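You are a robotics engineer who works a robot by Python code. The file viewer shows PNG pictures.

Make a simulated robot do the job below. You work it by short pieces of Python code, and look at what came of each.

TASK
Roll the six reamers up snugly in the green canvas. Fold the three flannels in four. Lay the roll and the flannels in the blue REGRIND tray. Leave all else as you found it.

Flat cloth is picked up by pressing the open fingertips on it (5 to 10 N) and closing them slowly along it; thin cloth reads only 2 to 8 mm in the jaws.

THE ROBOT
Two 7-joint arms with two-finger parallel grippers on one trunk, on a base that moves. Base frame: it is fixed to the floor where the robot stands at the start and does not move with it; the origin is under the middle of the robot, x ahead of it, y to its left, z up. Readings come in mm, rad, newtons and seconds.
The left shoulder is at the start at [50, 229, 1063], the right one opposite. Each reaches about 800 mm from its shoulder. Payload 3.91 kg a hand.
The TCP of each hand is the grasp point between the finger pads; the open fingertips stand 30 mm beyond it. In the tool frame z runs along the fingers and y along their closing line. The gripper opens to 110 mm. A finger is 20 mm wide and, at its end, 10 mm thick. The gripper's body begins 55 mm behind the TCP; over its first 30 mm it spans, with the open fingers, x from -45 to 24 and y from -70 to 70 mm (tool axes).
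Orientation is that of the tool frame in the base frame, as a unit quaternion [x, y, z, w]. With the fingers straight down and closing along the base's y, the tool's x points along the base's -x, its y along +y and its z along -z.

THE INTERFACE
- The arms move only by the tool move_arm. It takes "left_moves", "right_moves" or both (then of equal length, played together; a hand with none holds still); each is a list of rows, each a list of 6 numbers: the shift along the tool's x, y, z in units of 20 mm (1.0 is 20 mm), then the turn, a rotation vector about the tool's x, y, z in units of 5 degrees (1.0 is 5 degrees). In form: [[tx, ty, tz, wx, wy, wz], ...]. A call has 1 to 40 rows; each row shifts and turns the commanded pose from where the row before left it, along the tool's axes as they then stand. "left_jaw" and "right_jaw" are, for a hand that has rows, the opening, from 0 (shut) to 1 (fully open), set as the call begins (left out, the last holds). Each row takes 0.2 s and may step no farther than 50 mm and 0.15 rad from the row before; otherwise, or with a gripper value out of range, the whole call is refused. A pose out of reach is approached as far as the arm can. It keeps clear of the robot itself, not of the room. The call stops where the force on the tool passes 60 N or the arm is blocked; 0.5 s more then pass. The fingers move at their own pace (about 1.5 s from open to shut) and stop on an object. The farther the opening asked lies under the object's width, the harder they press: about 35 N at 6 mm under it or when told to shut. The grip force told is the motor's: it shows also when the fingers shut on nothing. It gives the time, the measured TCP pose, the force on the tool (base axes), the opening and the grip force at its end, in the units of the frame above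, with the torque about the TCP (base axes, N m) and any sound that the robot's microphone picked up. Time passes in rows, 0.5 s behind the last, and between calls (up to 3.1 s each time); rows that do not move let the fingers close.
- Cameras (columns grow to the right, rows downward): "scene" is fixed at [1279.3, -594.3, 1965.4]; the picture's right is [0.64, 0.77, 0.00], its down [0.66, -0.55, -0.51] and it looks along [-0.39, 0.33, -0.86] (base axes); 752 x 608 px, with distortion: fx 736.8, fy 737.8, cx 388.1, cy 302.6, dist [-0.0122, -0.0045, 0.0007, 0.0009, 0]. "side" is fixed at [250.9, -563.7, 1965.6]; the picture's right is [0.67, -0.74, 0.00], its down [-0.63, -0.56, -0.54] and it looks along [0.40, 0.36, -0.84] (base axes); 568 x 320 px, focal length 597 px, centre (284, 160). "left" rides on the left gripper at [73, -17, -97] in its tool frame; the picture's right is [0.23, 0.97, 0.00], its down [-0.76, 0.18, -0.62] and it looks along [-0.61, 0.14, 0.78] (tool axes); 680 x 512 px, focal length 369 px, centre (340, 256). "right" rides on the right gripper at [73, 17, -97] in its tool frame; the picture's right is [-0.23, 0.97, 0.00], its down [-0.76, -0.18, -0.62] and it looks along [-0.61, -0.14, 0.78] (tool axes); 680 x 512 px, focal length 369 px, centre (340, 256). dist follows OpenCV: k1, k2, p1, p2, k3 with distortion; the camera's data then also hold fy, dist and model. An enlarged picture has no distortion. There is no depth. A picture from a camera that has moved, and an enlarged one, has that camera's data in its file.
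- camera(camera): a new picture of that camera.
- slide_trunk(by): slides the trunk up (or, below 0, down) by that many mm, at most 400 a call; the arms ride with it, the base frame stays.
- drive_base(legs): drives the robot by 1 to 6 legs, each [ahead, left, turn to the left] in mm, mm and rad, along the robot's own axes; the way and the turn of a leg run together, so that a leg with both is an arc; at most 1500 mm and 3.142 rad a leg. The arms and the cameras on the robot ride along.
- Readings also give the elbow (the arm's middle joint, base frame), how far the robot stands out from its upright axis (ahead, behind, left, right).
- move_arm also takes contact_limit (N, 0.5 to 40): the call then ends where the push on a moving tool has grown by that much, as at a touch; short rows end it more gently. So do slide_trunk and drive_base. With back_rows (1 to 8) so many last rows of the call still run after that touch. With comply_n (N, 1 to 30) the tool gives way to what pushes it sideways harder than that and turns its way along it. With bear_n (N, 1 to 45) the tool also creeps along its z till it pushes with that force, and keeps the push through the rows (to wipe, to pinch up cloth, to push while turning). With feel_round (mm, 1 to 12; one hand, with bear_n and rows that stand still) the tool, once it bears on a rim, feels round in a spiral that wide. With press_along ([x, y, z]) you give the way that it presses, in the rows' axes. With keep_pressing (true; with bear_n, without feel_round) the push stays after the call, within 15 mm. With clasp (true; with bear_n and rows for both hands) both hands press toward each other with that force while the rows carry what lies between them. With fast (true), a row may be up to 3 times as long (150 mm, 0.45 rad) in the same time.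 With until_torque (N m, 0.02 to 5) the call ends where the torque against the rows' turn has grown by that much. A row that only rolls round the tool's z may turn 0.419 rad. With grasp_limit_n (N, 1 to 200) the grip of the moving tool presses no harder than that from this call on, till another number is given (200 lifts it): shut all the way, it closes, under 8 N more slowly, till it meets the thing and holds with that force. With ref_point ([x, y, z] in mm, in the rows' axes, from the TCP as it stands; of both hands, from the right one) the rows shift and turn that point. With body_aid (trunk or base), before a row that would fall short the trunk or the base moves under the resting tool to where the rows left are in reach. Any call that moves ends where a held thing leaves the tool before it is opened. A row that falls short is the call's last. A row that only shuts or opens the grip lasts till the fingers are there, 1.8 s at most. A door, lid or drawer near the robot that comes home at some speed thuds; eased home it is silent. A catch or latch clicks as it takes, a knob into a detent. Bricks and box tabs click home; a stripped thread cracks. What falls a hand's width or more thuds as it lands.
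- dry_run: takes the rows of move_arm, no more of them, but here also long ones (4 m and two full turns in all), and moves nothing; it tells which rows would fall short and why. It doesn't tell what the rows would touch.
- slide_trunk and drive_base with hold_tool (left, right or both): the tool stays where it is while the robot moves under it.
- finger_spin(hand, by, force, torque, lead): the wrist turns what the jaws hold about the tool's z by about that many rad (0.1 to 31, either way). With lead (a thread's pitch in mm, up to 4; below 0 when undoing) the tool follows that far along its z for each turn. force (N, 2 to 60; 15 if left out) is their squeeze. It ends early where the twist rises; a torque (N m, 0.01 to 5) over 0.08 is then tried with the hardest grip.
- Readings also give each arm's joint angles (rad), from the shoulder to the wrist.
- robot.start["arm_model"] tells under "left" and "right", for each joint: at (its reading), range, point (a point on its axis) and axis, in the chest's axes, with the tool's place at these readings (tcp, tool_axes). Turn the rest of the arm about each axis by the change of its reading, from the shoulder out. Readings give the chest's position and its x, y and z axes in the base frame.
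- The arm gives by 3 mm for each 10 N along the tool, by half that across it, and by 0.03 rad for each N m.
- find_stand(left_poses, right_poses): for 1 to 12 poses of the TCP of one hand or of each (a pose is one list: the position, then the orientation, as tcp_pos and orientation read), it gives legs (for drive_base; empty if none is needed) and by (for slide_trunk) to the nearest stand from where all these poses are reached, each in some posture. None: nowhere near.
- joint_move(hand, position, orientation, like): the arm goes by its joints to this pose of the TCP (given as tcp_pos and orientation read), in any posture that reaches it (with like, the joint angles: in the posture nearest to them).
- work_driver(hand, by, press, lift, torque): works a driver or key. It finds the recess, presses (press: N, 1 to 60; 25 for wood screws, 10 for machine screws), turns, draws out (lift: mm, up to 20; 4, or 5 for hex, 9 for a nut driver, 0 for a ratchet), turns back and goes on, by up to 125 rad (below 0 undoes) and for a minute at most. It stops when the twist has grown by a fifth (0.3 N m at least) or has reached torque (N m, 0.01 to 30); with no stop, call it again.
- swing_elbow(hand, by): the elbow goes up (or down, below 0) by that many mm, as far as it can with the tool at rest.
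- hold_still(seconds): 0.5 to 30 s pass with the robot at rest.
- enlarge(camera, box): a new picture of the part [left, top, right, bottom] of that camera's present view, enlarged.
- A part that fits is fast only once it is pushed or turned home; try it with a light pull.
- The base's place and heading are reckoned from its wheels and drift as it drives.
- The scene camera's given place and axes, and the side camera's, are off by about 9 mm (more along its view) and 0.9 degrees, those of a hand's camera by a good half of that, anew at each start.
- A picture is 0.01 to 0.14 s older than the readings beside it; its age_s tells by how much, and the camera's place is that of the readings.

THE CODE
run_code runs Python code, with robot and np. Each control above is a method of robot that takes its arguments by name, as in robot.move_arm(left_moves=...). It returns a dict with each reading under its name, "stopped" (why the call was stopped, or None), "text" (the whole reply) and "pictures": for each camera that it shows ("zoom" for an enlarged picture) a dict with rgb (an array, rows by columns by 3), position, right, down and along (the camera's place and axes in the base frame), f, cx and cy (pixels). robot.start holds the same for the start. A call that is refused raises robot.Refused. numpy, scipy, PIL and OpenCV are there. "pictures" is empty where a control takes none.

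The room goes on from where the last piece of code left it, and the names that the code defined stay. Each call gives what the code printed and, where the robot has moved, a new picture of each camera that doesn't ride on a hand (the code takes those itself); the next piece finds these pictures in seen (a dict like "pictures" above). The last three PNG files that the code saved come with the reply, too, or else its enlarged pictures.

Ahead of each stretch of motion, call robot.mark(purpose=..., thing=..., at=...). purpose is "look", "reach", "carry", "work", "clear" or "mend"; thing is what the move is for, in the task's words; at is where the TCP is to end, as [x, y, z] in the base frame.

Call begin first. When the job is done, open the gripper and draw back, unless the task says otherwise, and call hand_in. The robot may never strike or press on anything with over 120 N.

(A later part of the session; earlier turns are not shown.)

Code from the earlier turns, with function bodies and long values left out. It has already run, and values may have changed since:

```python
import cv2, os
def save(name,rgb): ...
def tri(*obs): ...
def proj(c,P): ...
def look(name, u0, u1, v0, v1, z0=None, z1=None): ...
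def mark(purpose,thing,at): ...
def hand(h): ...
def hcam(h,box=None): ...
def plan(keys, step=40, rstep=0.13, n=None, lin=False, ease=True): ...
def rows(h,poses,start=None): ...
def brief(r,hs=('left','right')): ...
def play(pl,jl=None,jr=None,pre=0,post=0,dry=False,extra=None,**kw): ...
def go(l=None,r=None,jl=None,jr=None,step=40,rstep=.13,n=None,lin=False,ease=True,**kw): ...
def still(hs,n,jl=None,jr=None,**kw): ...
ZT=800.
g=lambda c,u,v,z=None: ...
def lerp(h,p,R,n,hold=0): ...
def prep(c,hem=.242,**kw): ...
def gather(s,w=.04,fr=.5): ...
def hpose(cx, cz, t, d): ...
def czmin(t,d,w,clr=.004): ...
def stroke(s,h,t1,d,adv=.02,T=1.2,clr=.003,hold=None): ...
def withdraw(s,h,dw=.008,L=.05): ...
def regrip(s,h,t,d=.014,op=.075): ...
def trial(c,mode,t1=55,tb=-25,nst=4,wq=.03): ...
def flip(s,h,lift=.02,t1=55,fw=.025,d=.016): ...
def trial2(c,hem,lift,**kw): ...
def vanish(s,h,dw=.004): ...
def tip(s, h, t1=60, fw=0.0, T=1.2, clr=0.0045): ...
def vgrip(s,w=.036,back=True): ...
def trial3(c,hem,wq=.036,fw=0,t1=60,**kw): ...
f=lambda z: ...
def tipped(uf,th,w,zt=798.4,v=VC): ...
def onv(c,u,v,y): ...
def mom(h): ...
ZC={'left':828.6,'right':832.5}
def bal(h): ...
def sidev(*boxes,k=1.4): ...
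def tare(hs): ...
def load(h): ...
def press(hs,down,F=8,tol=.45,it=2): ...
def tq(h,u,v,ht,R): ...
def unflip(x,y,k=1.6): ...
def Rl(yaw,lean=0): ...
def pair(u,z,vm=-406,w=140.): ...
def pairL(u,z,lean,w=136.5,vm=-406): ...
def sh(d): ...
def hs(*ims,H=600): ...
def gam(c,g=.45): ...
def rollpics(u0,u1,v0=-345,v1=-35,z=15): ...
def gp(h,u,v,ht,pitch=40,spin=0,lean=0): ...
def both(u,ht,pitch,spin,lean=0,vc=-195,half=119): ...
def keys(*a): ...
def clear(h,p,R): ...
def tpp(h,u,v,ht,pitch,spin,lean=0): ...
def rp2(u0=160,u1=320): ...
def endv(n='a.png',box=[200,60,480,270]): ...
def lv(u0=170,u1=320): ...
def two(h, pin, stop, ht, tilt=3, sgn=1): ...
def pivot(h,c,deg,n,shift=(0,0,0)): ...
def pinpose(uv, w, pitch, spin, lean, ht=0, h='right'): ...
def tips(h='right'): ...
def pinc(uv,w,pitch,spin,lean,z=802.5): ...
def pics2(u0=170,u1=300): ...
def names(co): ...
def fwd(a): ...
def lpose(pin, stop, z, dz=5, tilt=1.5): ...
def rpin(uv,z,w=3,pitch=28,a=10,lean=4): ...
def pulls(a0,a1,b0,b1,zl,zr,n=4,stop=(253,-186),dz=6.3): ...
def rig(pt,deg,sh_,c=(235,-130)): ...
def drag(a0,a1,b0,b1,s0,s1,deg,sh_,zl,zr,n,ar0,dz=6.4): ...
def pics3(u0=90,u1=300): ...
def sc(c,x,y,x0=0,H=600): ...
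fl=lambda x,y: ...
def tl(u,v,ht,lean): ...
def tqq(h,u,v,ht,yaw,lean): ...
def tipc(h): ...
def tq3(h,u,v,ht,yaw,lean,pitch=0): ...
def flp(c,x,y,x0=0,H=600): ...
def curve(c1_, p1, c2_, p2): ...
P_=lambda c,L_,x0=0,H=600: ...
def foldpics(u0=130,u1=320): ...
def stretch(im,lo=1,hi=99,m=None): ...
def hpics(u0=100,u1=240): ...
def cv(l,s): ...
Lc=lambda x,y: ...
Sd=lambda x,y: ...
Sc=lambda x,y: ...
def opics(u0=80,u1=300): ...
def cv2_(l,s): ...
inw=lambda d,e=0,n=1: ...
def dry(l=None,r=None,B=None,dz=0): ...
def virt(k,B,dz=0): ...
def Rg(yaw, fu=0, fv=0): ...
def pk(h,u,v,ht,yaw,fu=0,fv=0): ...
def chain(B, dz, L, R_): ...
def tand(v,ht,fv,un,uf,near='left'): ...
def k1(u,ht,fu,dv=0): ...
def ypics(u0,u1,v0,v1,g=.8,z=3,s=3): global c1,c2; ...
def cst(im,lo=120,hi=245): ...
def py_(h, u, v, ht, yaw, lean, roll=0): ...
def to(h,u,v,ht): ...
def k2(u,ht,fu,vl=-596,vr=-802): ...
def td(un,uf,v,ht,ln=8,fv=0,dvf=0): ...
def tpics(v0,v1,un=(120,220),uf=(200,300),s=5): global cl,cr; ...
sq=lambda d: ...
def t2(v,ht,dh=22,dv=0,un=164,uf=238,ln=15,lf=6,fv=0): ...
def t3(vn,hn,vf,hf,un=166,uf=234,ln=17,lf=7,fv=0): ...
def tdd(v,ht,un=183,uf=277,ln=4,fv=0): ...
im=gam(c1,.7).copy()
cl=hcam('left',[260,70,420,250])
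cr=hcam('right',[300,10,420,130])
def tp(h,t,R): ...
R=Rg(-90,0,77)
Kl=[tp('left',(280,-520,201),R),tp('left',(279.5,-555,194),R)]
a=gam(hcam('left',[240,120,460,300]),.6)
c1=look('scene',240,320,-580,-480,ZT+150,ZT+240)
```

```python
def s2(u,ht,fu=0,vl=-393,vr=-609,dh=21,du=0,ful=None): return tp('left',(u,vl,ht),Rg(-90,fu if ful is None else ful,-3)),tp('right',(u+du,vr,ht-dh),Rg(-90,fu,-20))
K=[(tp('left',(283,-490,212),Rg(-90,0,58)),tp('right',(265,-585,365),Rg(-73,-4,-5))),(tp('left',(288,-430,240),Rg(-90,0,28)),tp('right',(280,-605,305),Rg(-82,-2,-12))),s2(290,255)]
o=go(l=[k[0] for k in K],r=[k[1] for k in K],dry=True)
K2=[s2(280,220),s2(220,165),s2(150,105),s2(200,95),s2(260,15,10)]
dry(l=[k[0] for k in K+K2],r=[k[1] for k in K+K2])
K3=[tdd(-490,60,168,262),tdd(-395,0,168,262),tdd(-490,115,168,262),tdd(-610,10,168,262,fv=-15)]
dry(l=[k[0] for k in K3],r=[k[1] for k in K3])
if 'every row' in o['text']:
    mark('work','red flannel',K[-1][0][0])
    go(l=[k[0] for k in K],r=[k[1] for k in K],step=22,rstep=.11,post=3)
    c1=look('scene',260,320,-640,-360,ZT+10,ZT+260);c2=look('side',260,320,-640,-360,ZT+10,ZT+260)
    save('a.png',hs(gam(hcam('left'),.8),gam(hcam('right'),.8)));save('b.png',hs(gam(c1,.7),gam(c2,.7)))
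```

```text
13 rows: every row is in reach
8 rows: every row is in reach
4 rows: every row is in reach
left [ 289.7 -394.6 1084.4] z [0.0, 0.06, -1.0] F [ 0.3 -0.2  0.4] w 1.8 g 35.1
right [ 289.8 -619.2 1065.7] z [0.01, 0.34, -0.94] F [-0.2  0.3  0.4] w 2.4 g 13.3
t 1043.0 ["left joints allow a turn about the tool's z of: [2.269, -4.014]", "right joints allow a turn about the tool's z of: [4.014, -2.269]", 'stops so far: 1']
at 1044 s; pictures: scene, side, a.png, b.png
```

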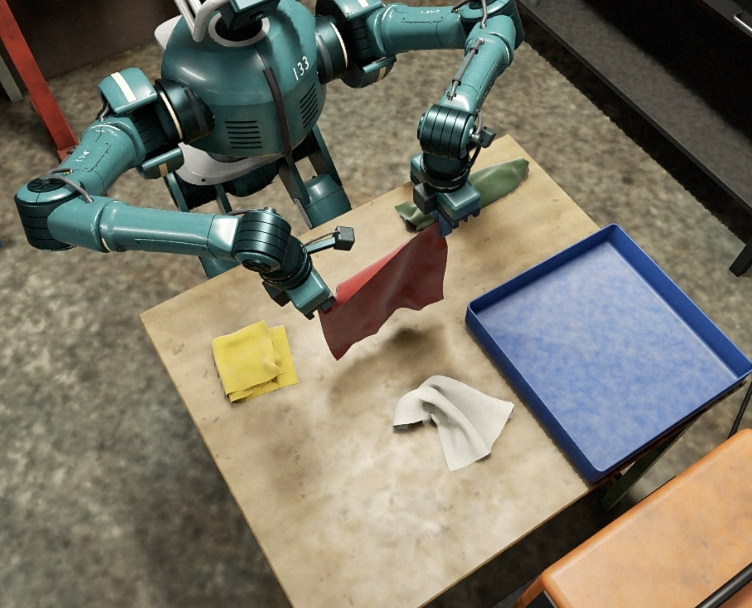

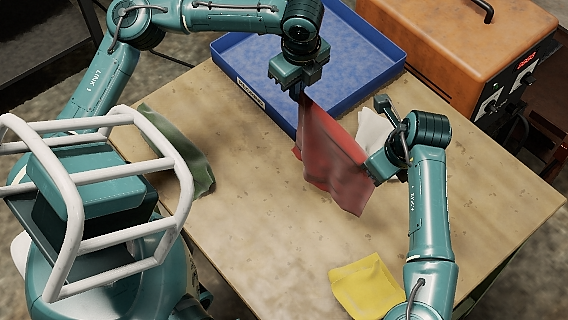

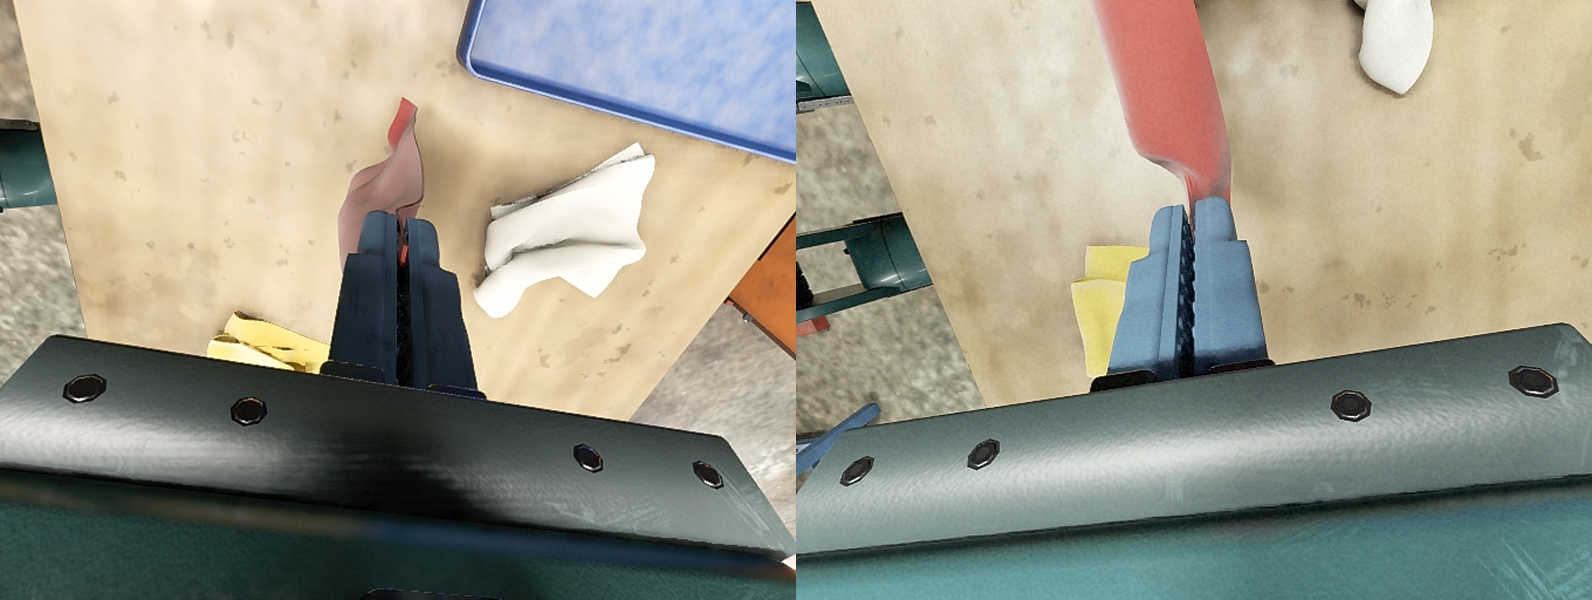

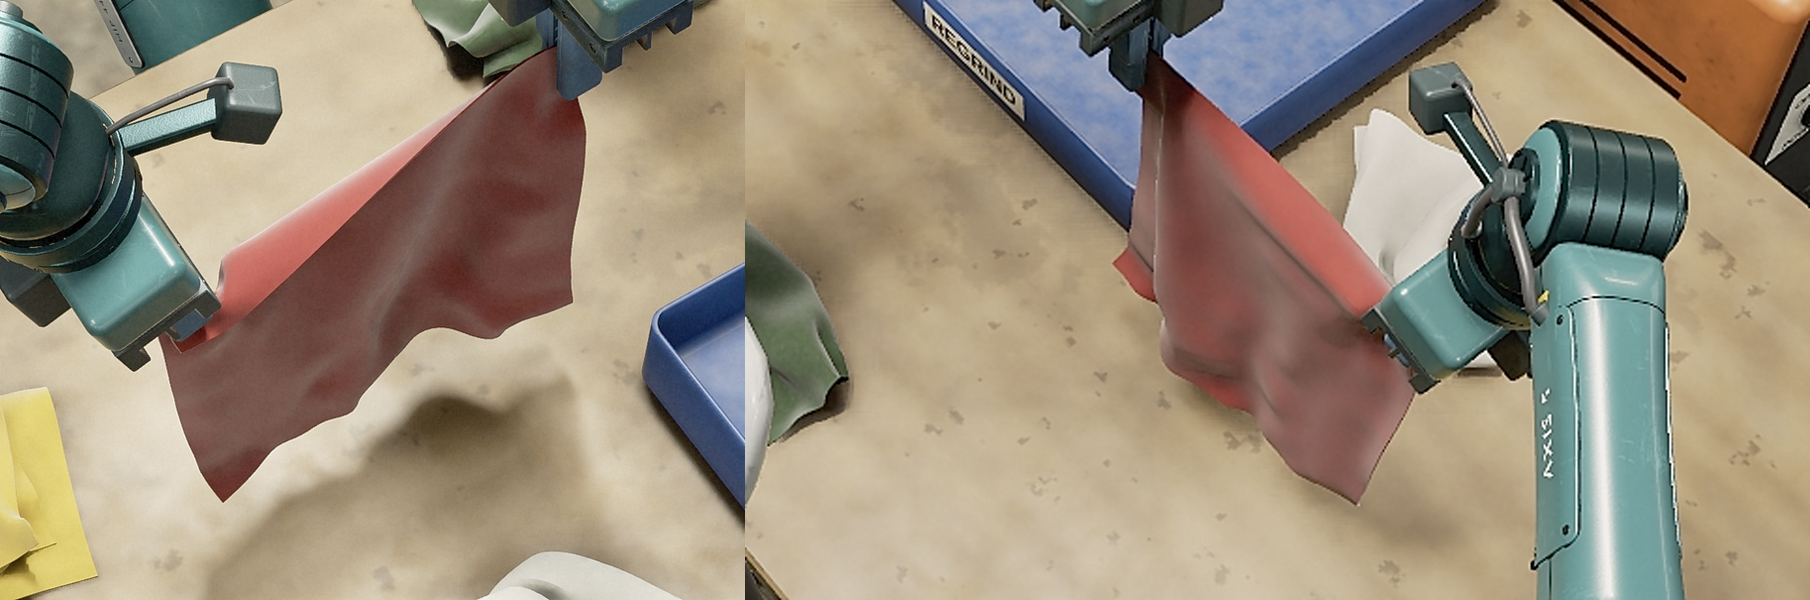

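```python
c1=look('scene',260,320,-640,-360,ZT+10,ZT+260);c2=look('side',260,320,-640,-360,ZT+10,ZT+260)
save('b.png',hs(gam(c1,.7),gam(c2,.7)))
for n,o in [('C',(sc(c1,573,301),sc(c2,1113,264,745))),('D',(sc(c1,224,502),sc(c2,1358,505,745)))]:
    p,e=tri(*o);print(n,np.round(p-[0,0,ZT]),e)
print(tipc('left'),tipc('right'))
```

```text
C [ 289. -374.   40.] [0.2, 0.2]
D [ 292. -598.   35.] [0.1, 0.1]
[ 289.9 -392.9  255.8] [ 290.  -609.1  234.9]
at 1044 s; pictures: b.png
```

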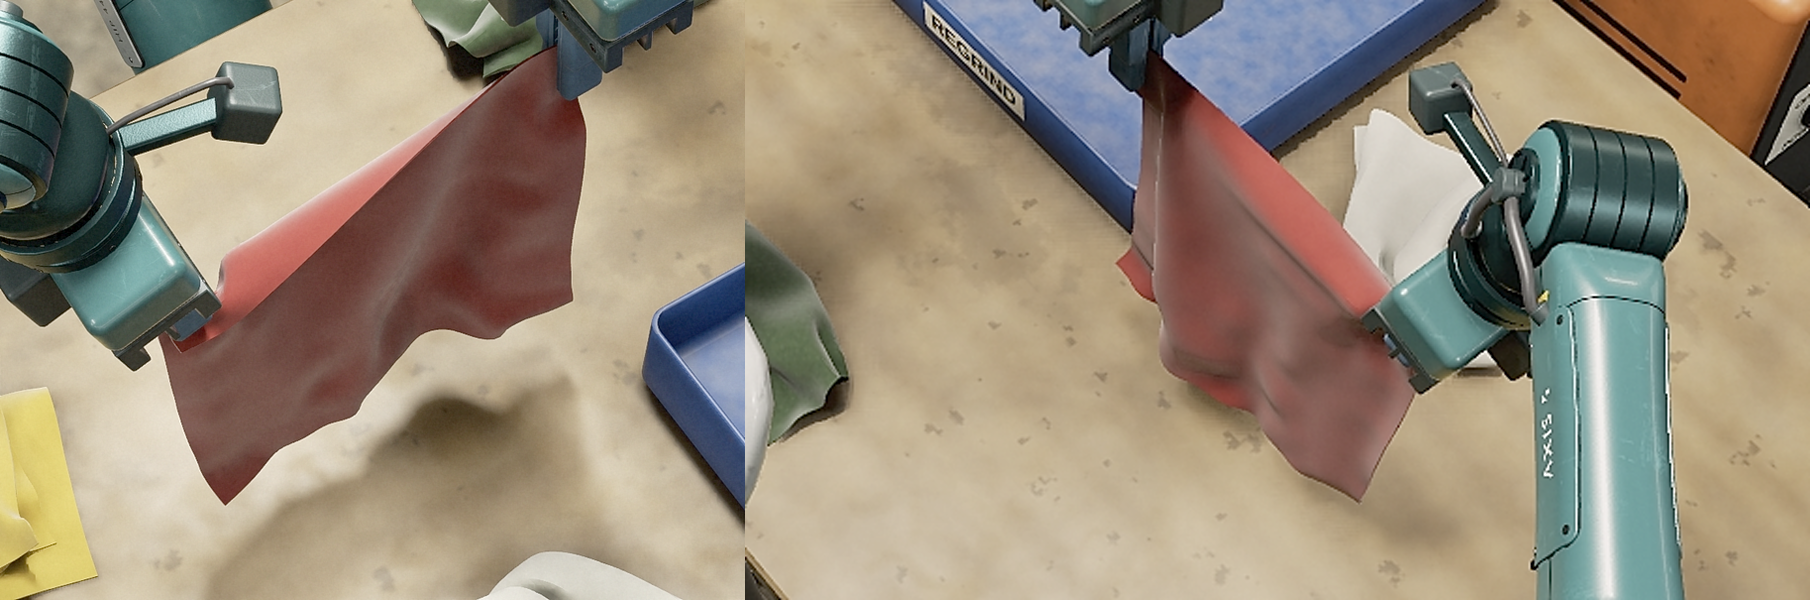

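```python
def s3(u,ht,du=0,dh=16,fu=0,vl=-391,vr=-611): return s2(u,ht,fu,vl,vr,dh,du)
K=[s3(312,240),s3(316,220),s3(285,195,2),s3(215,148,5,15),s3(150,112,6,15),s3(122,102,7,14)]
o=go(l=[k[0] for k in K],r=[k[1] for k in K],dry=True,step=18)
if 'every row' in o['text']:
    mark('work','red flannel',K[-1][0][0])
    go(l=[k[0] for k in K],r=[k[1] for k in K],step=[14,12,16,20,20,14])
    print(tipc('left'),tipc('right'))
    ypics(100,320,-650,-350,.7)
```

```text
18 rows: every row is in reach
left [ 122.1 -392.2  930.4] z [-0.01, 0.05, -1.0] F [0.4 0.1 0.7] w 1.8 g 34.8
right [ 128.3 -620.6  919.4] z [-0.0, 0.34, -0.94] F [-0.1  0.1  0.5] w 2.4 g 13.6
t 1048.6 ["left joints allow a turn about the tool's z of: [2.967, -3.491]", "right joints allow a turn about the tool's z of: [3.665, -2.618]", 'stops so far: 1']
[ 121.9 -390.6  101.8] [ 128.2 -610.3   88.7]
at 1049 s; pictures: scene, side, a.png, b.png, c.png
```

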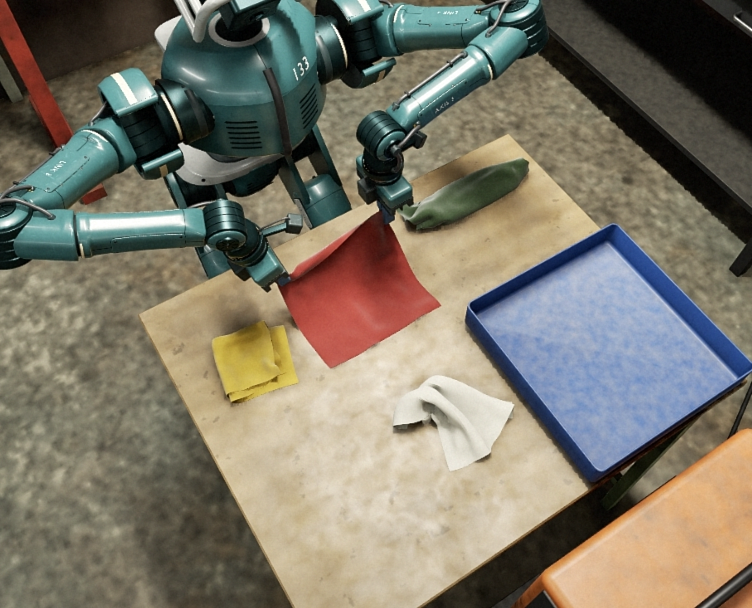

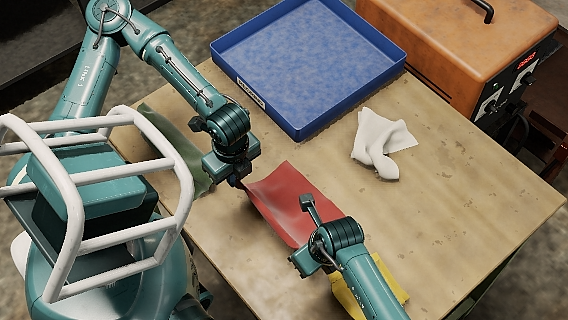

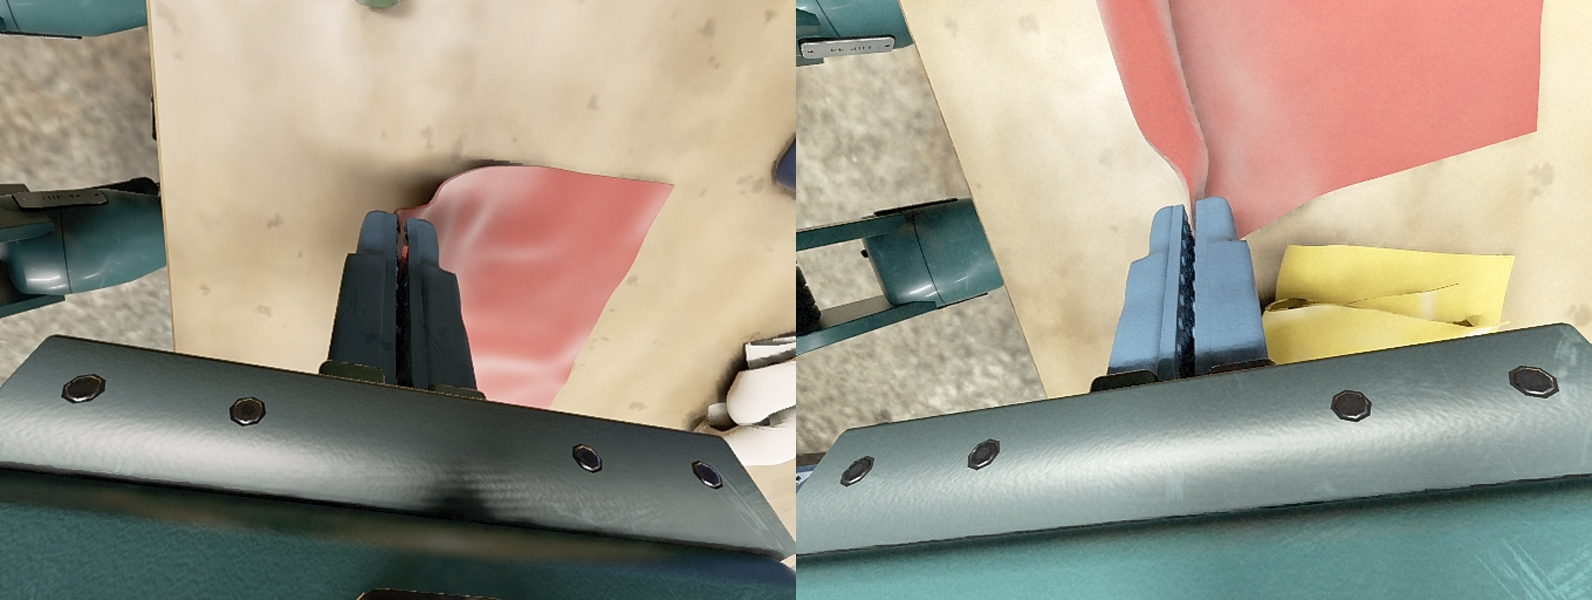

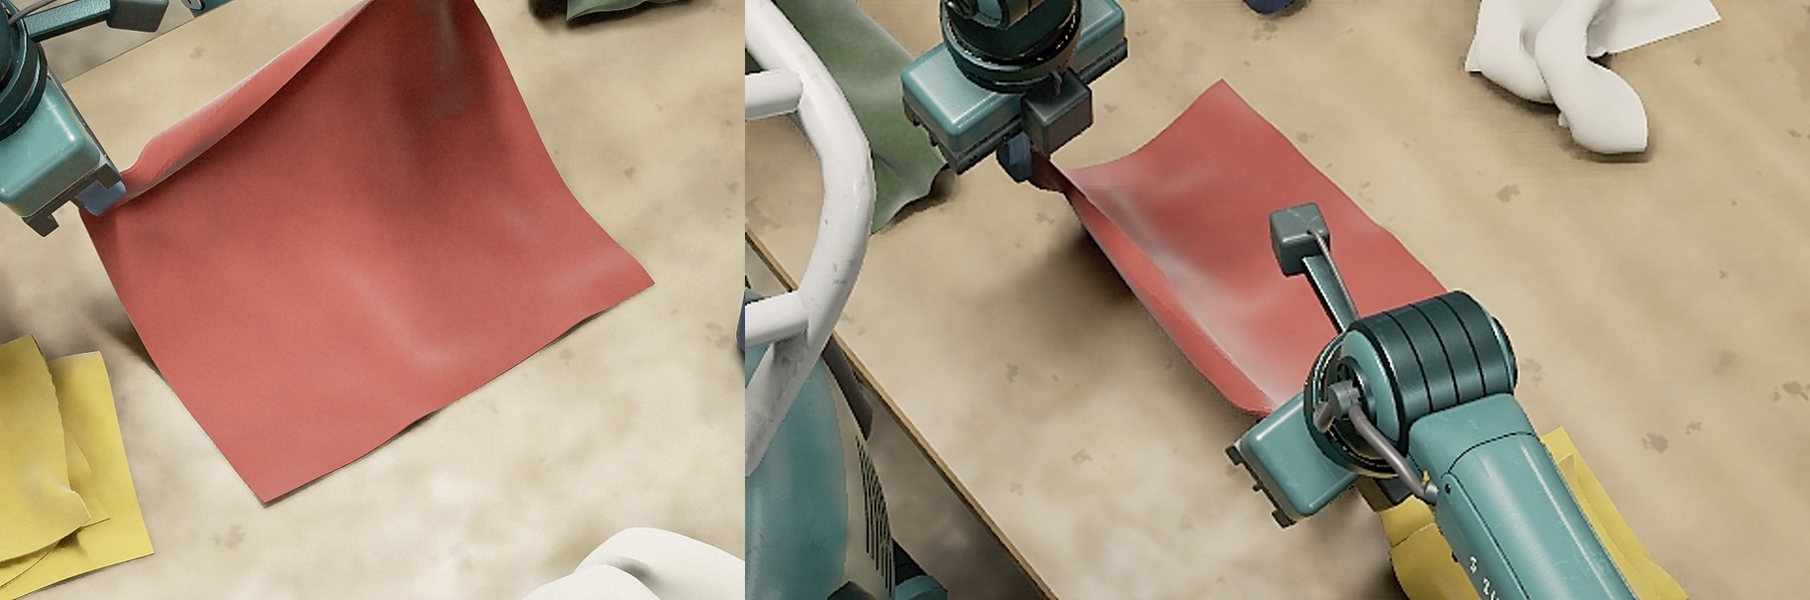

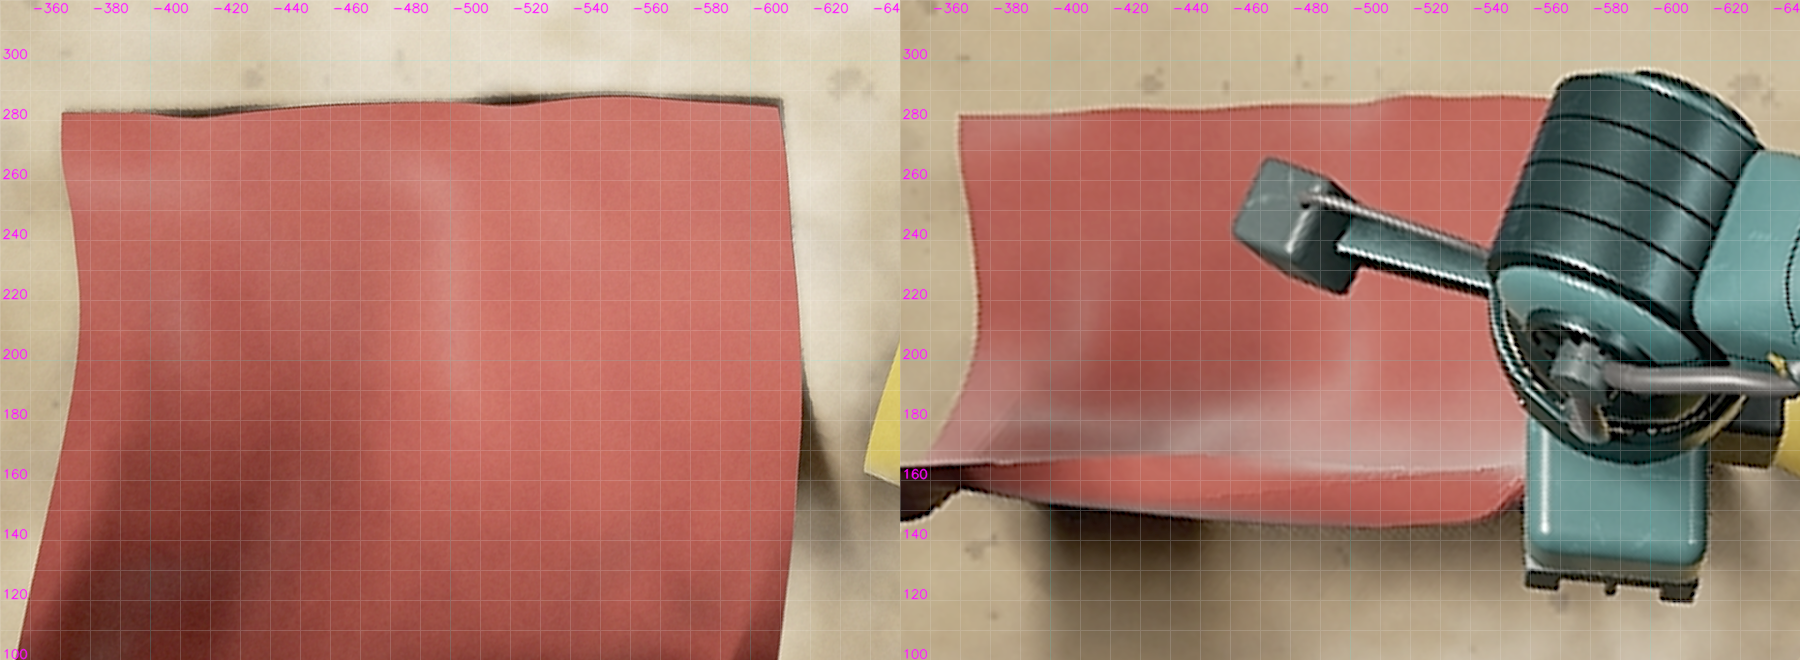

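```python
def s4(ul,hl,ur,hr,fl=0,fr=0,vl=-393,vr=-612,sr=-18): return tp('left',(ul,vl,hl),Rg(-90,fl,-3)),tp('right',(ur,vr,hr),Rg(-90,fr,sr))
K=[s4(160,96,162,80),s4(203,86,199,72,3),s4(236,56,226,47,8,0),s4(249,24,236,22,12,0,sr=-15)]
o=go(l=[k[0] for k in K],r=[k[1] for k in K],dry=True,step=15)
if 'every row' in o['text']:
    mark('work','red flannel',K[-1][0][0])
    go(l=[k[0] for k in K],r=[k[1] for k in K],step=15)
    print(tipc('left'),tipc('right'))
    ypics(120,320,-650,-350,.7)
```

```text
13 rows: every row is in reach
left [ 255.2 -395.3  851.8] z [-0.2, 0.05, -0.98] F [0.2 0.3 1. ] w 1.8 g 34.6
right [ 236.1 -619.9  853. ] z [0.0, 0.26, -0.96] F [-0.1 -0.1  0.8] w 2.4 g 13.1
t 1051.8 ["left joints allow a turn about the tool's z of: [2.443, -3.84]", "right joints allow a turn about the tool's z of: [3.84, -2.443]", 'stops so far: 1']
[ 249.2 -393.8   23.8] [ 236.1 -612.    21.6]
at 1052 s; pictures: scene, side, a.png, b.png, c.png
```

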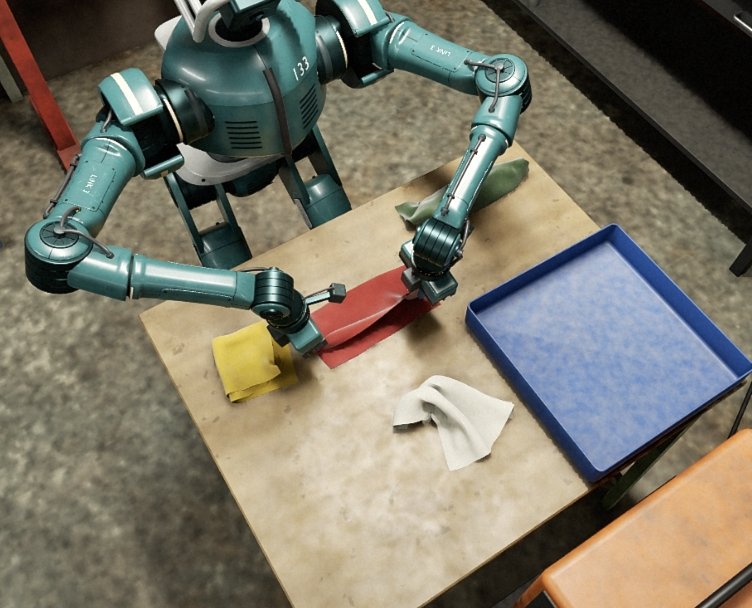

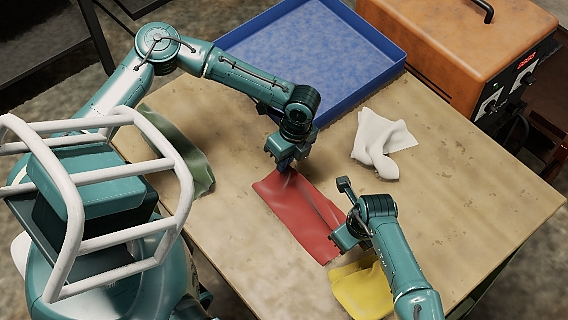

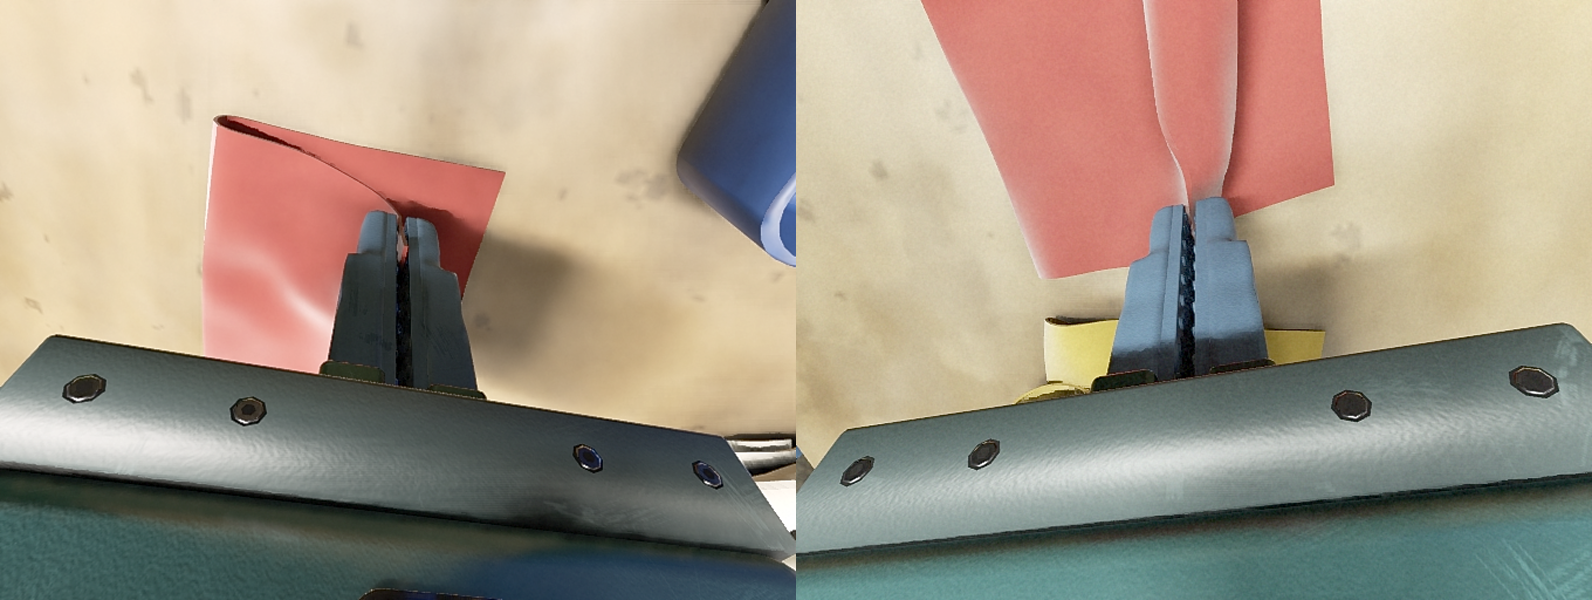

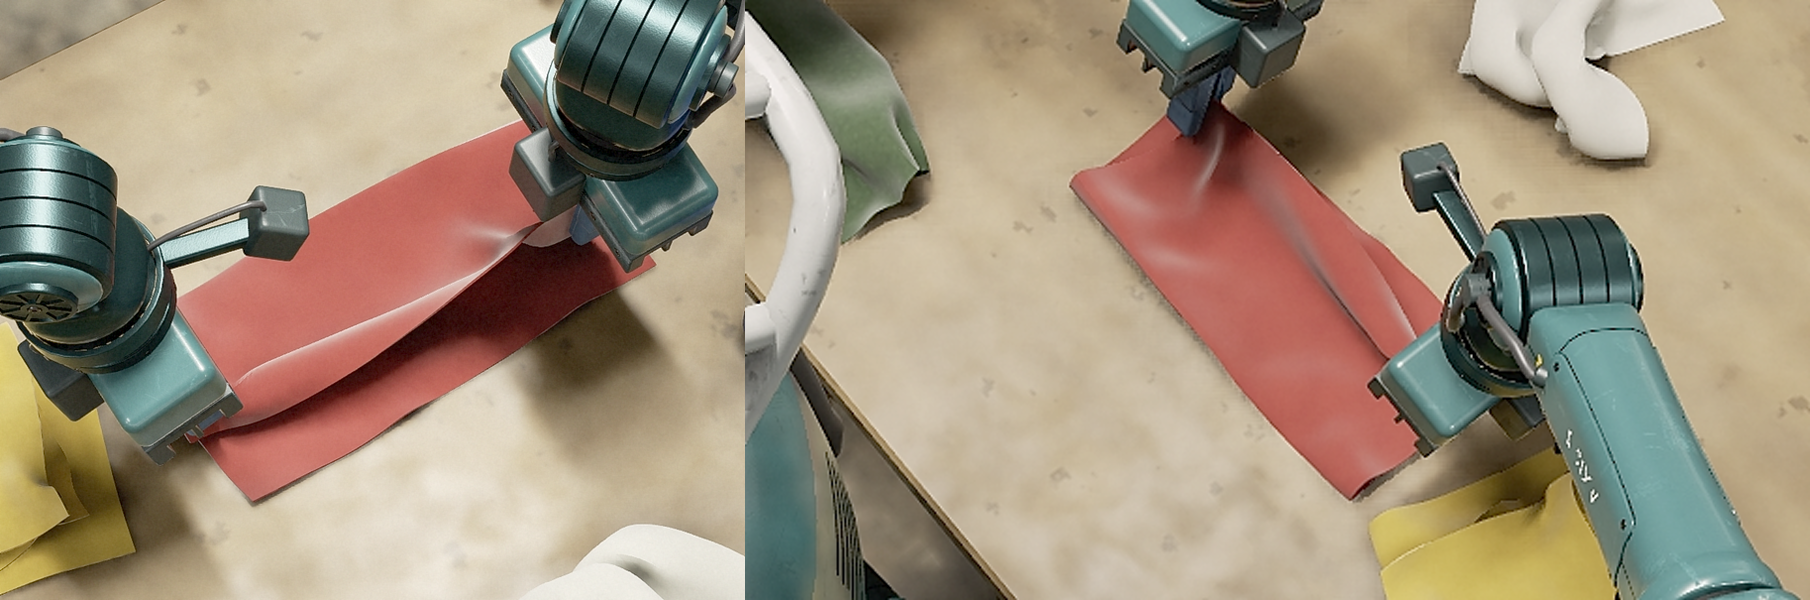

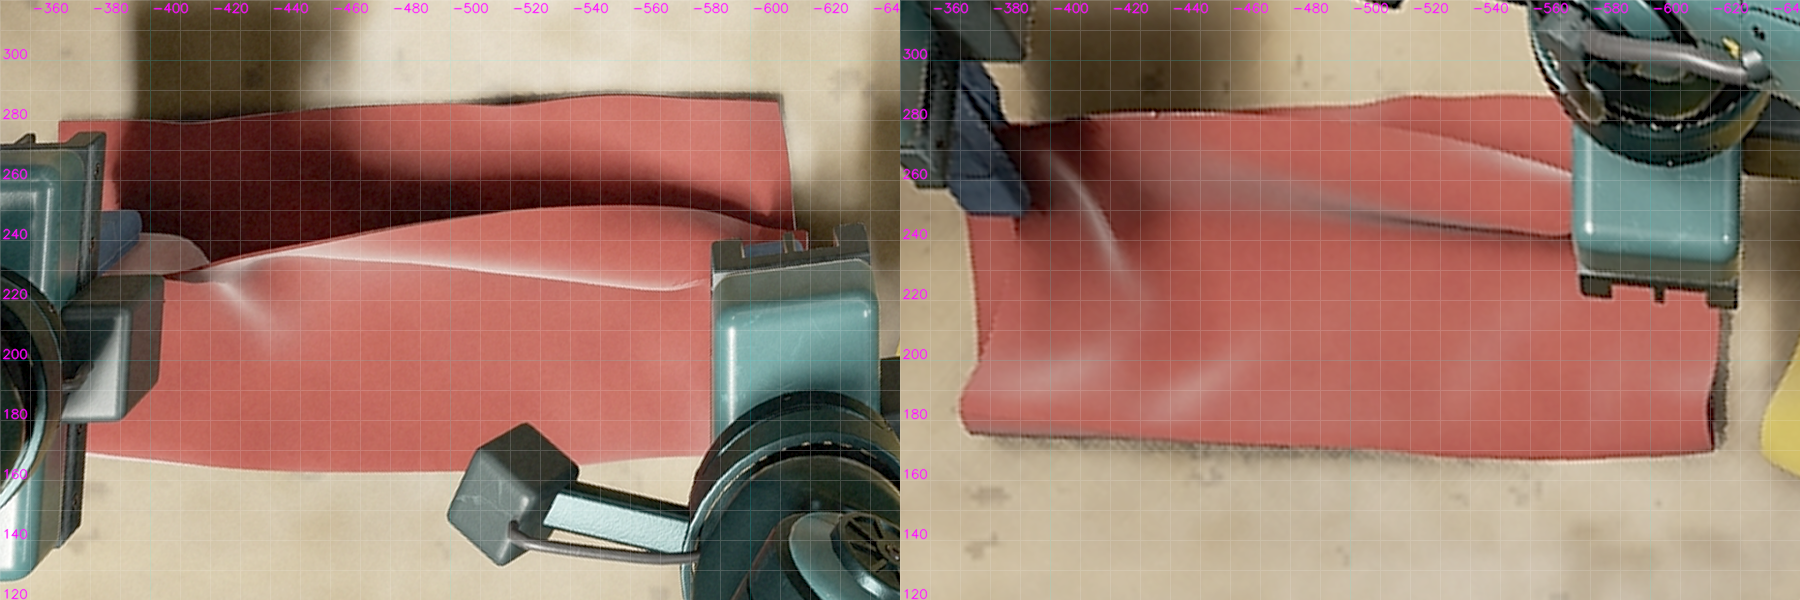

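```python
K=[s4(249,10,239,10,13,0,sr=-12)]
K2=[s4(251,12,241,12,13,0,sr=-12),s4(268,24,256,24,10,0,sr=-10),s4(280,48,268,48,4,0,vr=-595,sr=-5)]
mark('work','red flannel',K[-1][0][0])
go(l=[k[0] for k in K],r=[k[1] for k in K],n=2)
mark('clear','red flannel',K2[-1][0][0])
play(plan({'left':[k[0] for k in K2],'right':[k[1] for k in K2]},step=[4,10,16]),jl=28,jr=40,pre=1)
print(tipc('left'),tipc('right'))
ypics(120,320,-650,-350,.7)
```

```text
left [ 256.  -394.2  838.7] z [-0.22, 0.06, -0.97] F [0.6 1.  2.2] w 2.1 g 35.0
right [ 238.8 -618.7  842.7] z [-0.0, 0.21, -0.98] F [-0.3 -0.3  0.5] w 2.4 g 13.4
t 1052.7 ["left joints allow a turn about the tool's z of: [2.443, -3.84]", "right joints allow a turn about the tool's z of: [3.665, -2.443]", 'stops so far: 1']
left [ 282.2 -394.5  876.1] z [-0.07, 0.05, -1.0] F [0.2 0.4 0.8] w 27.9 g 0.1
right [ 267.7 -597.9  879.7] z [0.0, 0.09, -1.0] F [-0.1 -0.4  0.2] w 40.5 g 0.0
t 1055.5 ["left joints allow a turn about the tool's z of: [2.443, -3.84]", "right joints allow a turn about the tool's z of: [3.84, -2.443]", 'stops so far: 1']
[ 280.  -393.1   47.6] [ 267.7 -595.2   47.3]
at 1055 s; pictures: scene, side, a.png, b.png, c.png
```

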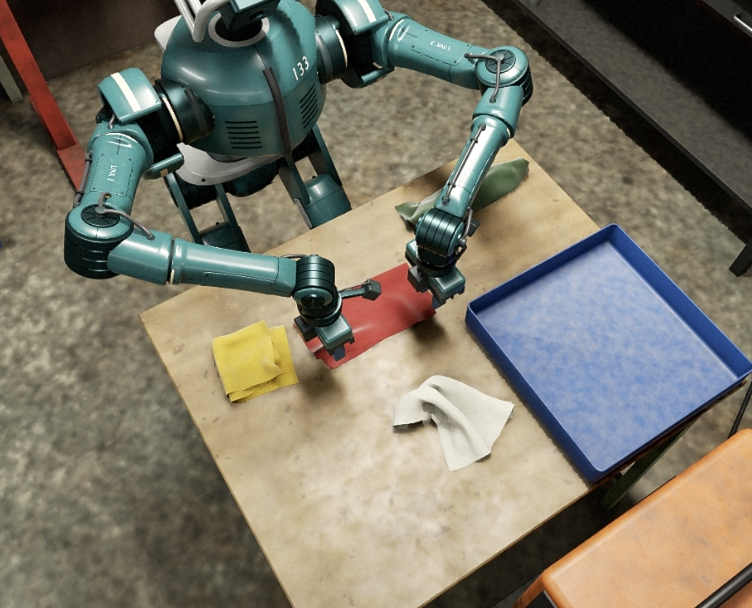

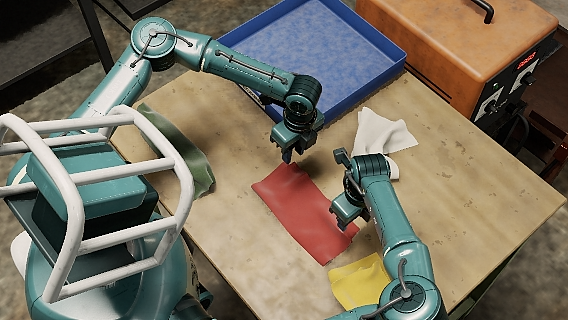

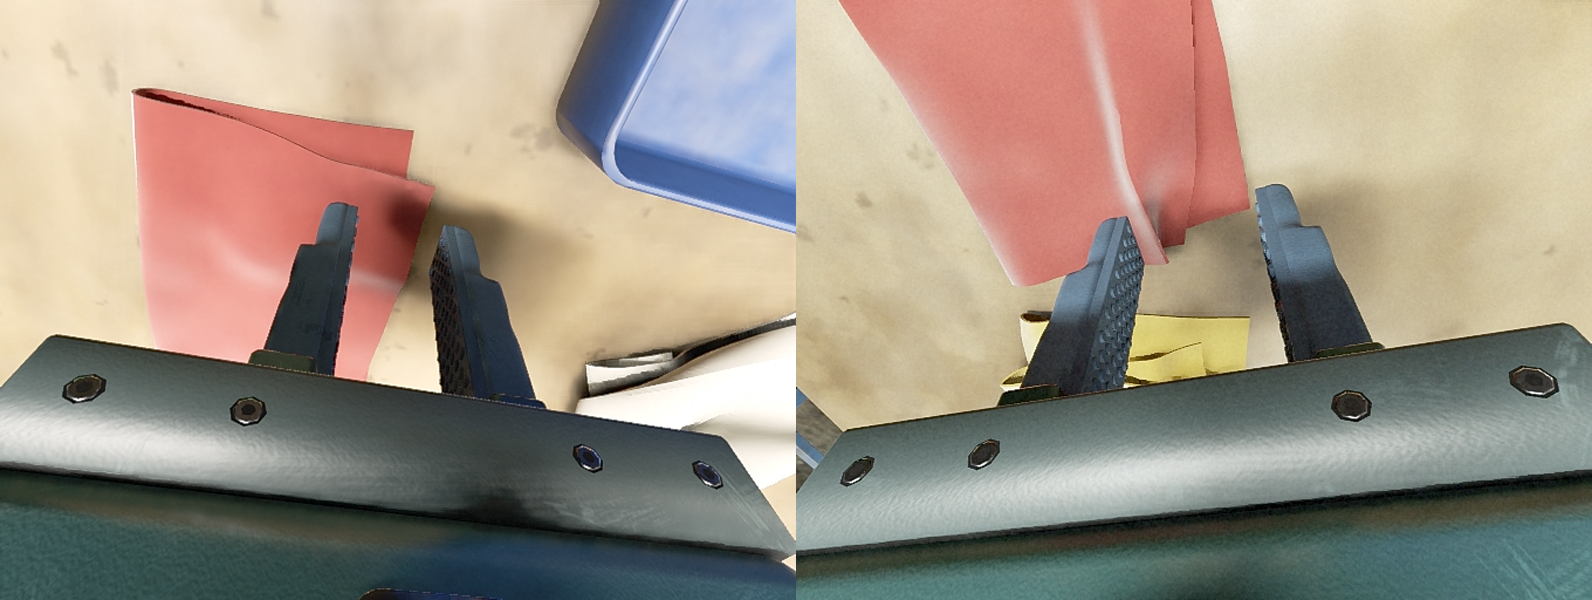

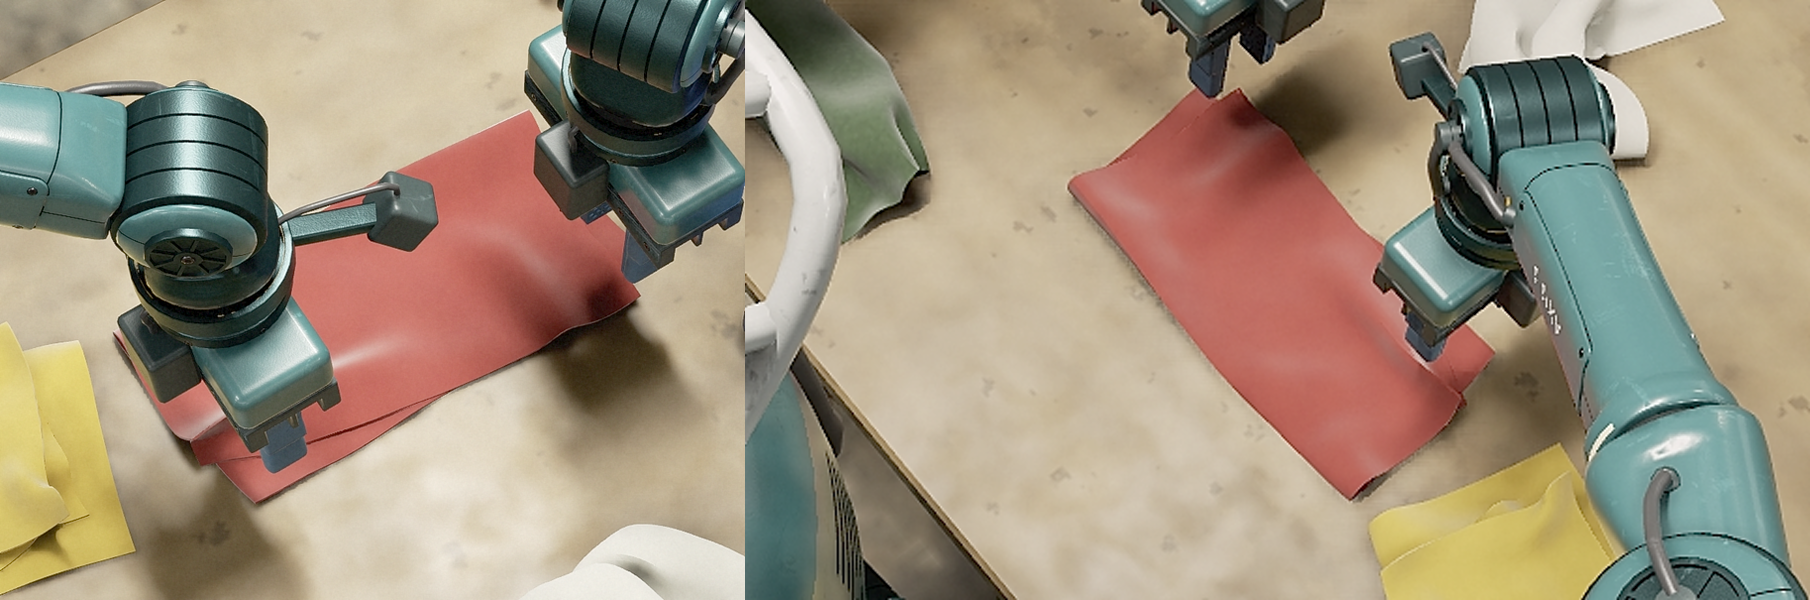

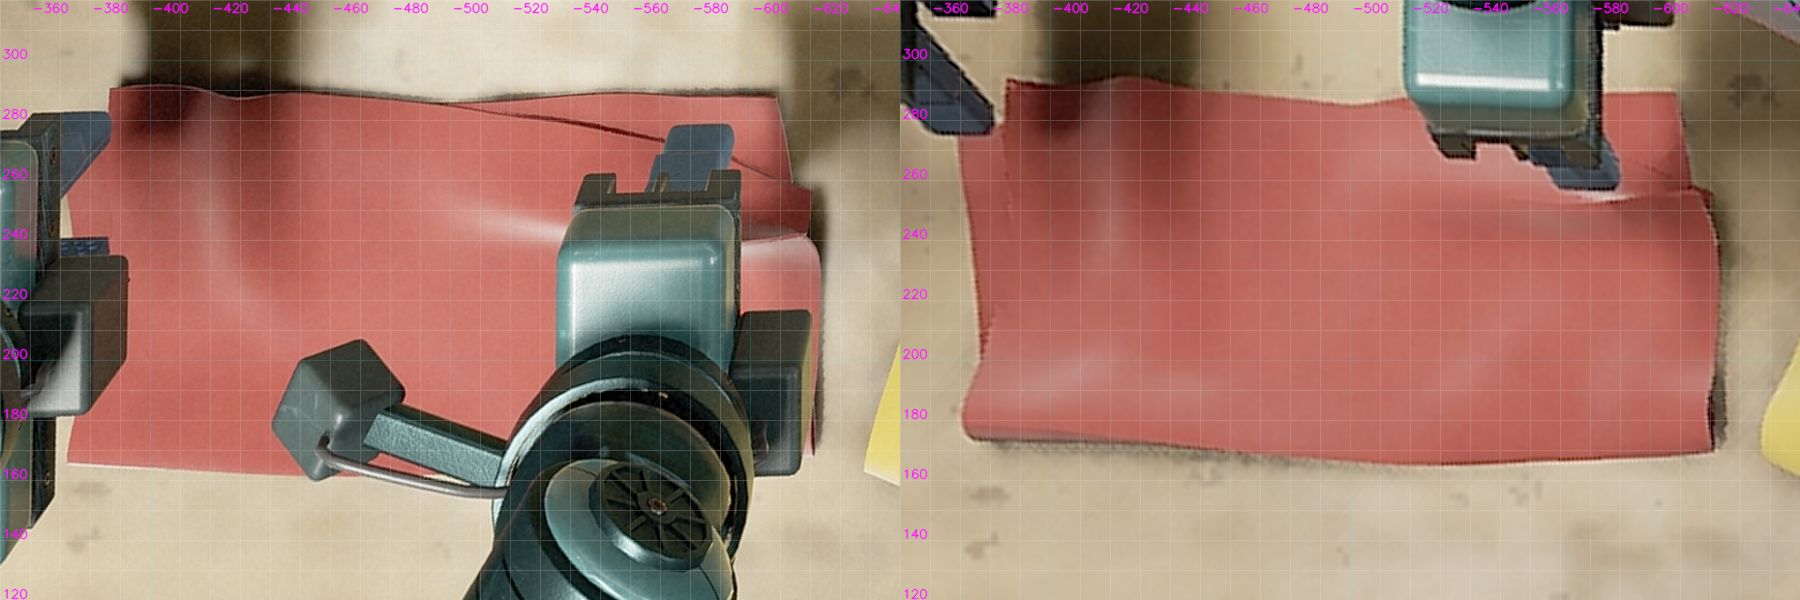

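```python
K=[(pk('left',235,-385,60,-55,-5,0),pk('right',272,-545,62,-128,2)),(pk('left',196,-384,48,-15,-12,2),pk('right',272,-455,52,-172,5,1)),(pk('left',194,-386,18,0,-14,3.5),pk('right',267,-398,20,-180,5,1.6))]
o=go(l=[k[0] for k in K],r=[k[1] for k in K],dry=True)
for f in(-20,-28):
    dry(l=[K[-1][0],pk('left',194,-480,100,0,-14,-8),pk('left',194,-575,10,0,-14,f)],r=[K[-1][1],pk('right',267,-480,78,-180,5,-8),pk('right',267,-553,10,-180,5,f)])
if 'every row' in o['text']:
    mark('reach','red flannel: left end',K[-1][0][0])
    go(l=[k[0] for k in K],r=[k[1] for k in K],jl=28,jr=39,step=[30,30,20])
    print(tipc('left'),tipc('right'))
    tpics(-470,-320,(150,240),(220,310))
    save('a.png',hs(gam(hcam('left'),.8),gam(hcam('right'),.8)))
```

```text
16 rows: every row is in reach
3 rows: every row is in reach
3 rows: every row is in reach
left [ 186.8 -384.5  848.4] z [0.24, -0.06, -0.97] F [0.4 0.1 0.9] w 27.9 g 0.0
right [ 269.6 -396.8  852.2] z [-0.09, -0.03, -1.0] F [-0.5 -0.5  0.2] w 40.5 g 0.1
t 1059.5 ["left joints allow a turn about the tool's z of: [4.538, -1.396]", "right joints allow a turn about the tool's z of: [2.094, -4.014]", 'stops so far: 1']
[ 194.  -386.3   20.7] [ 266.9 -397.8   19.8]
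at 1060 s; pictures: scene, side, b.png, a.png
```

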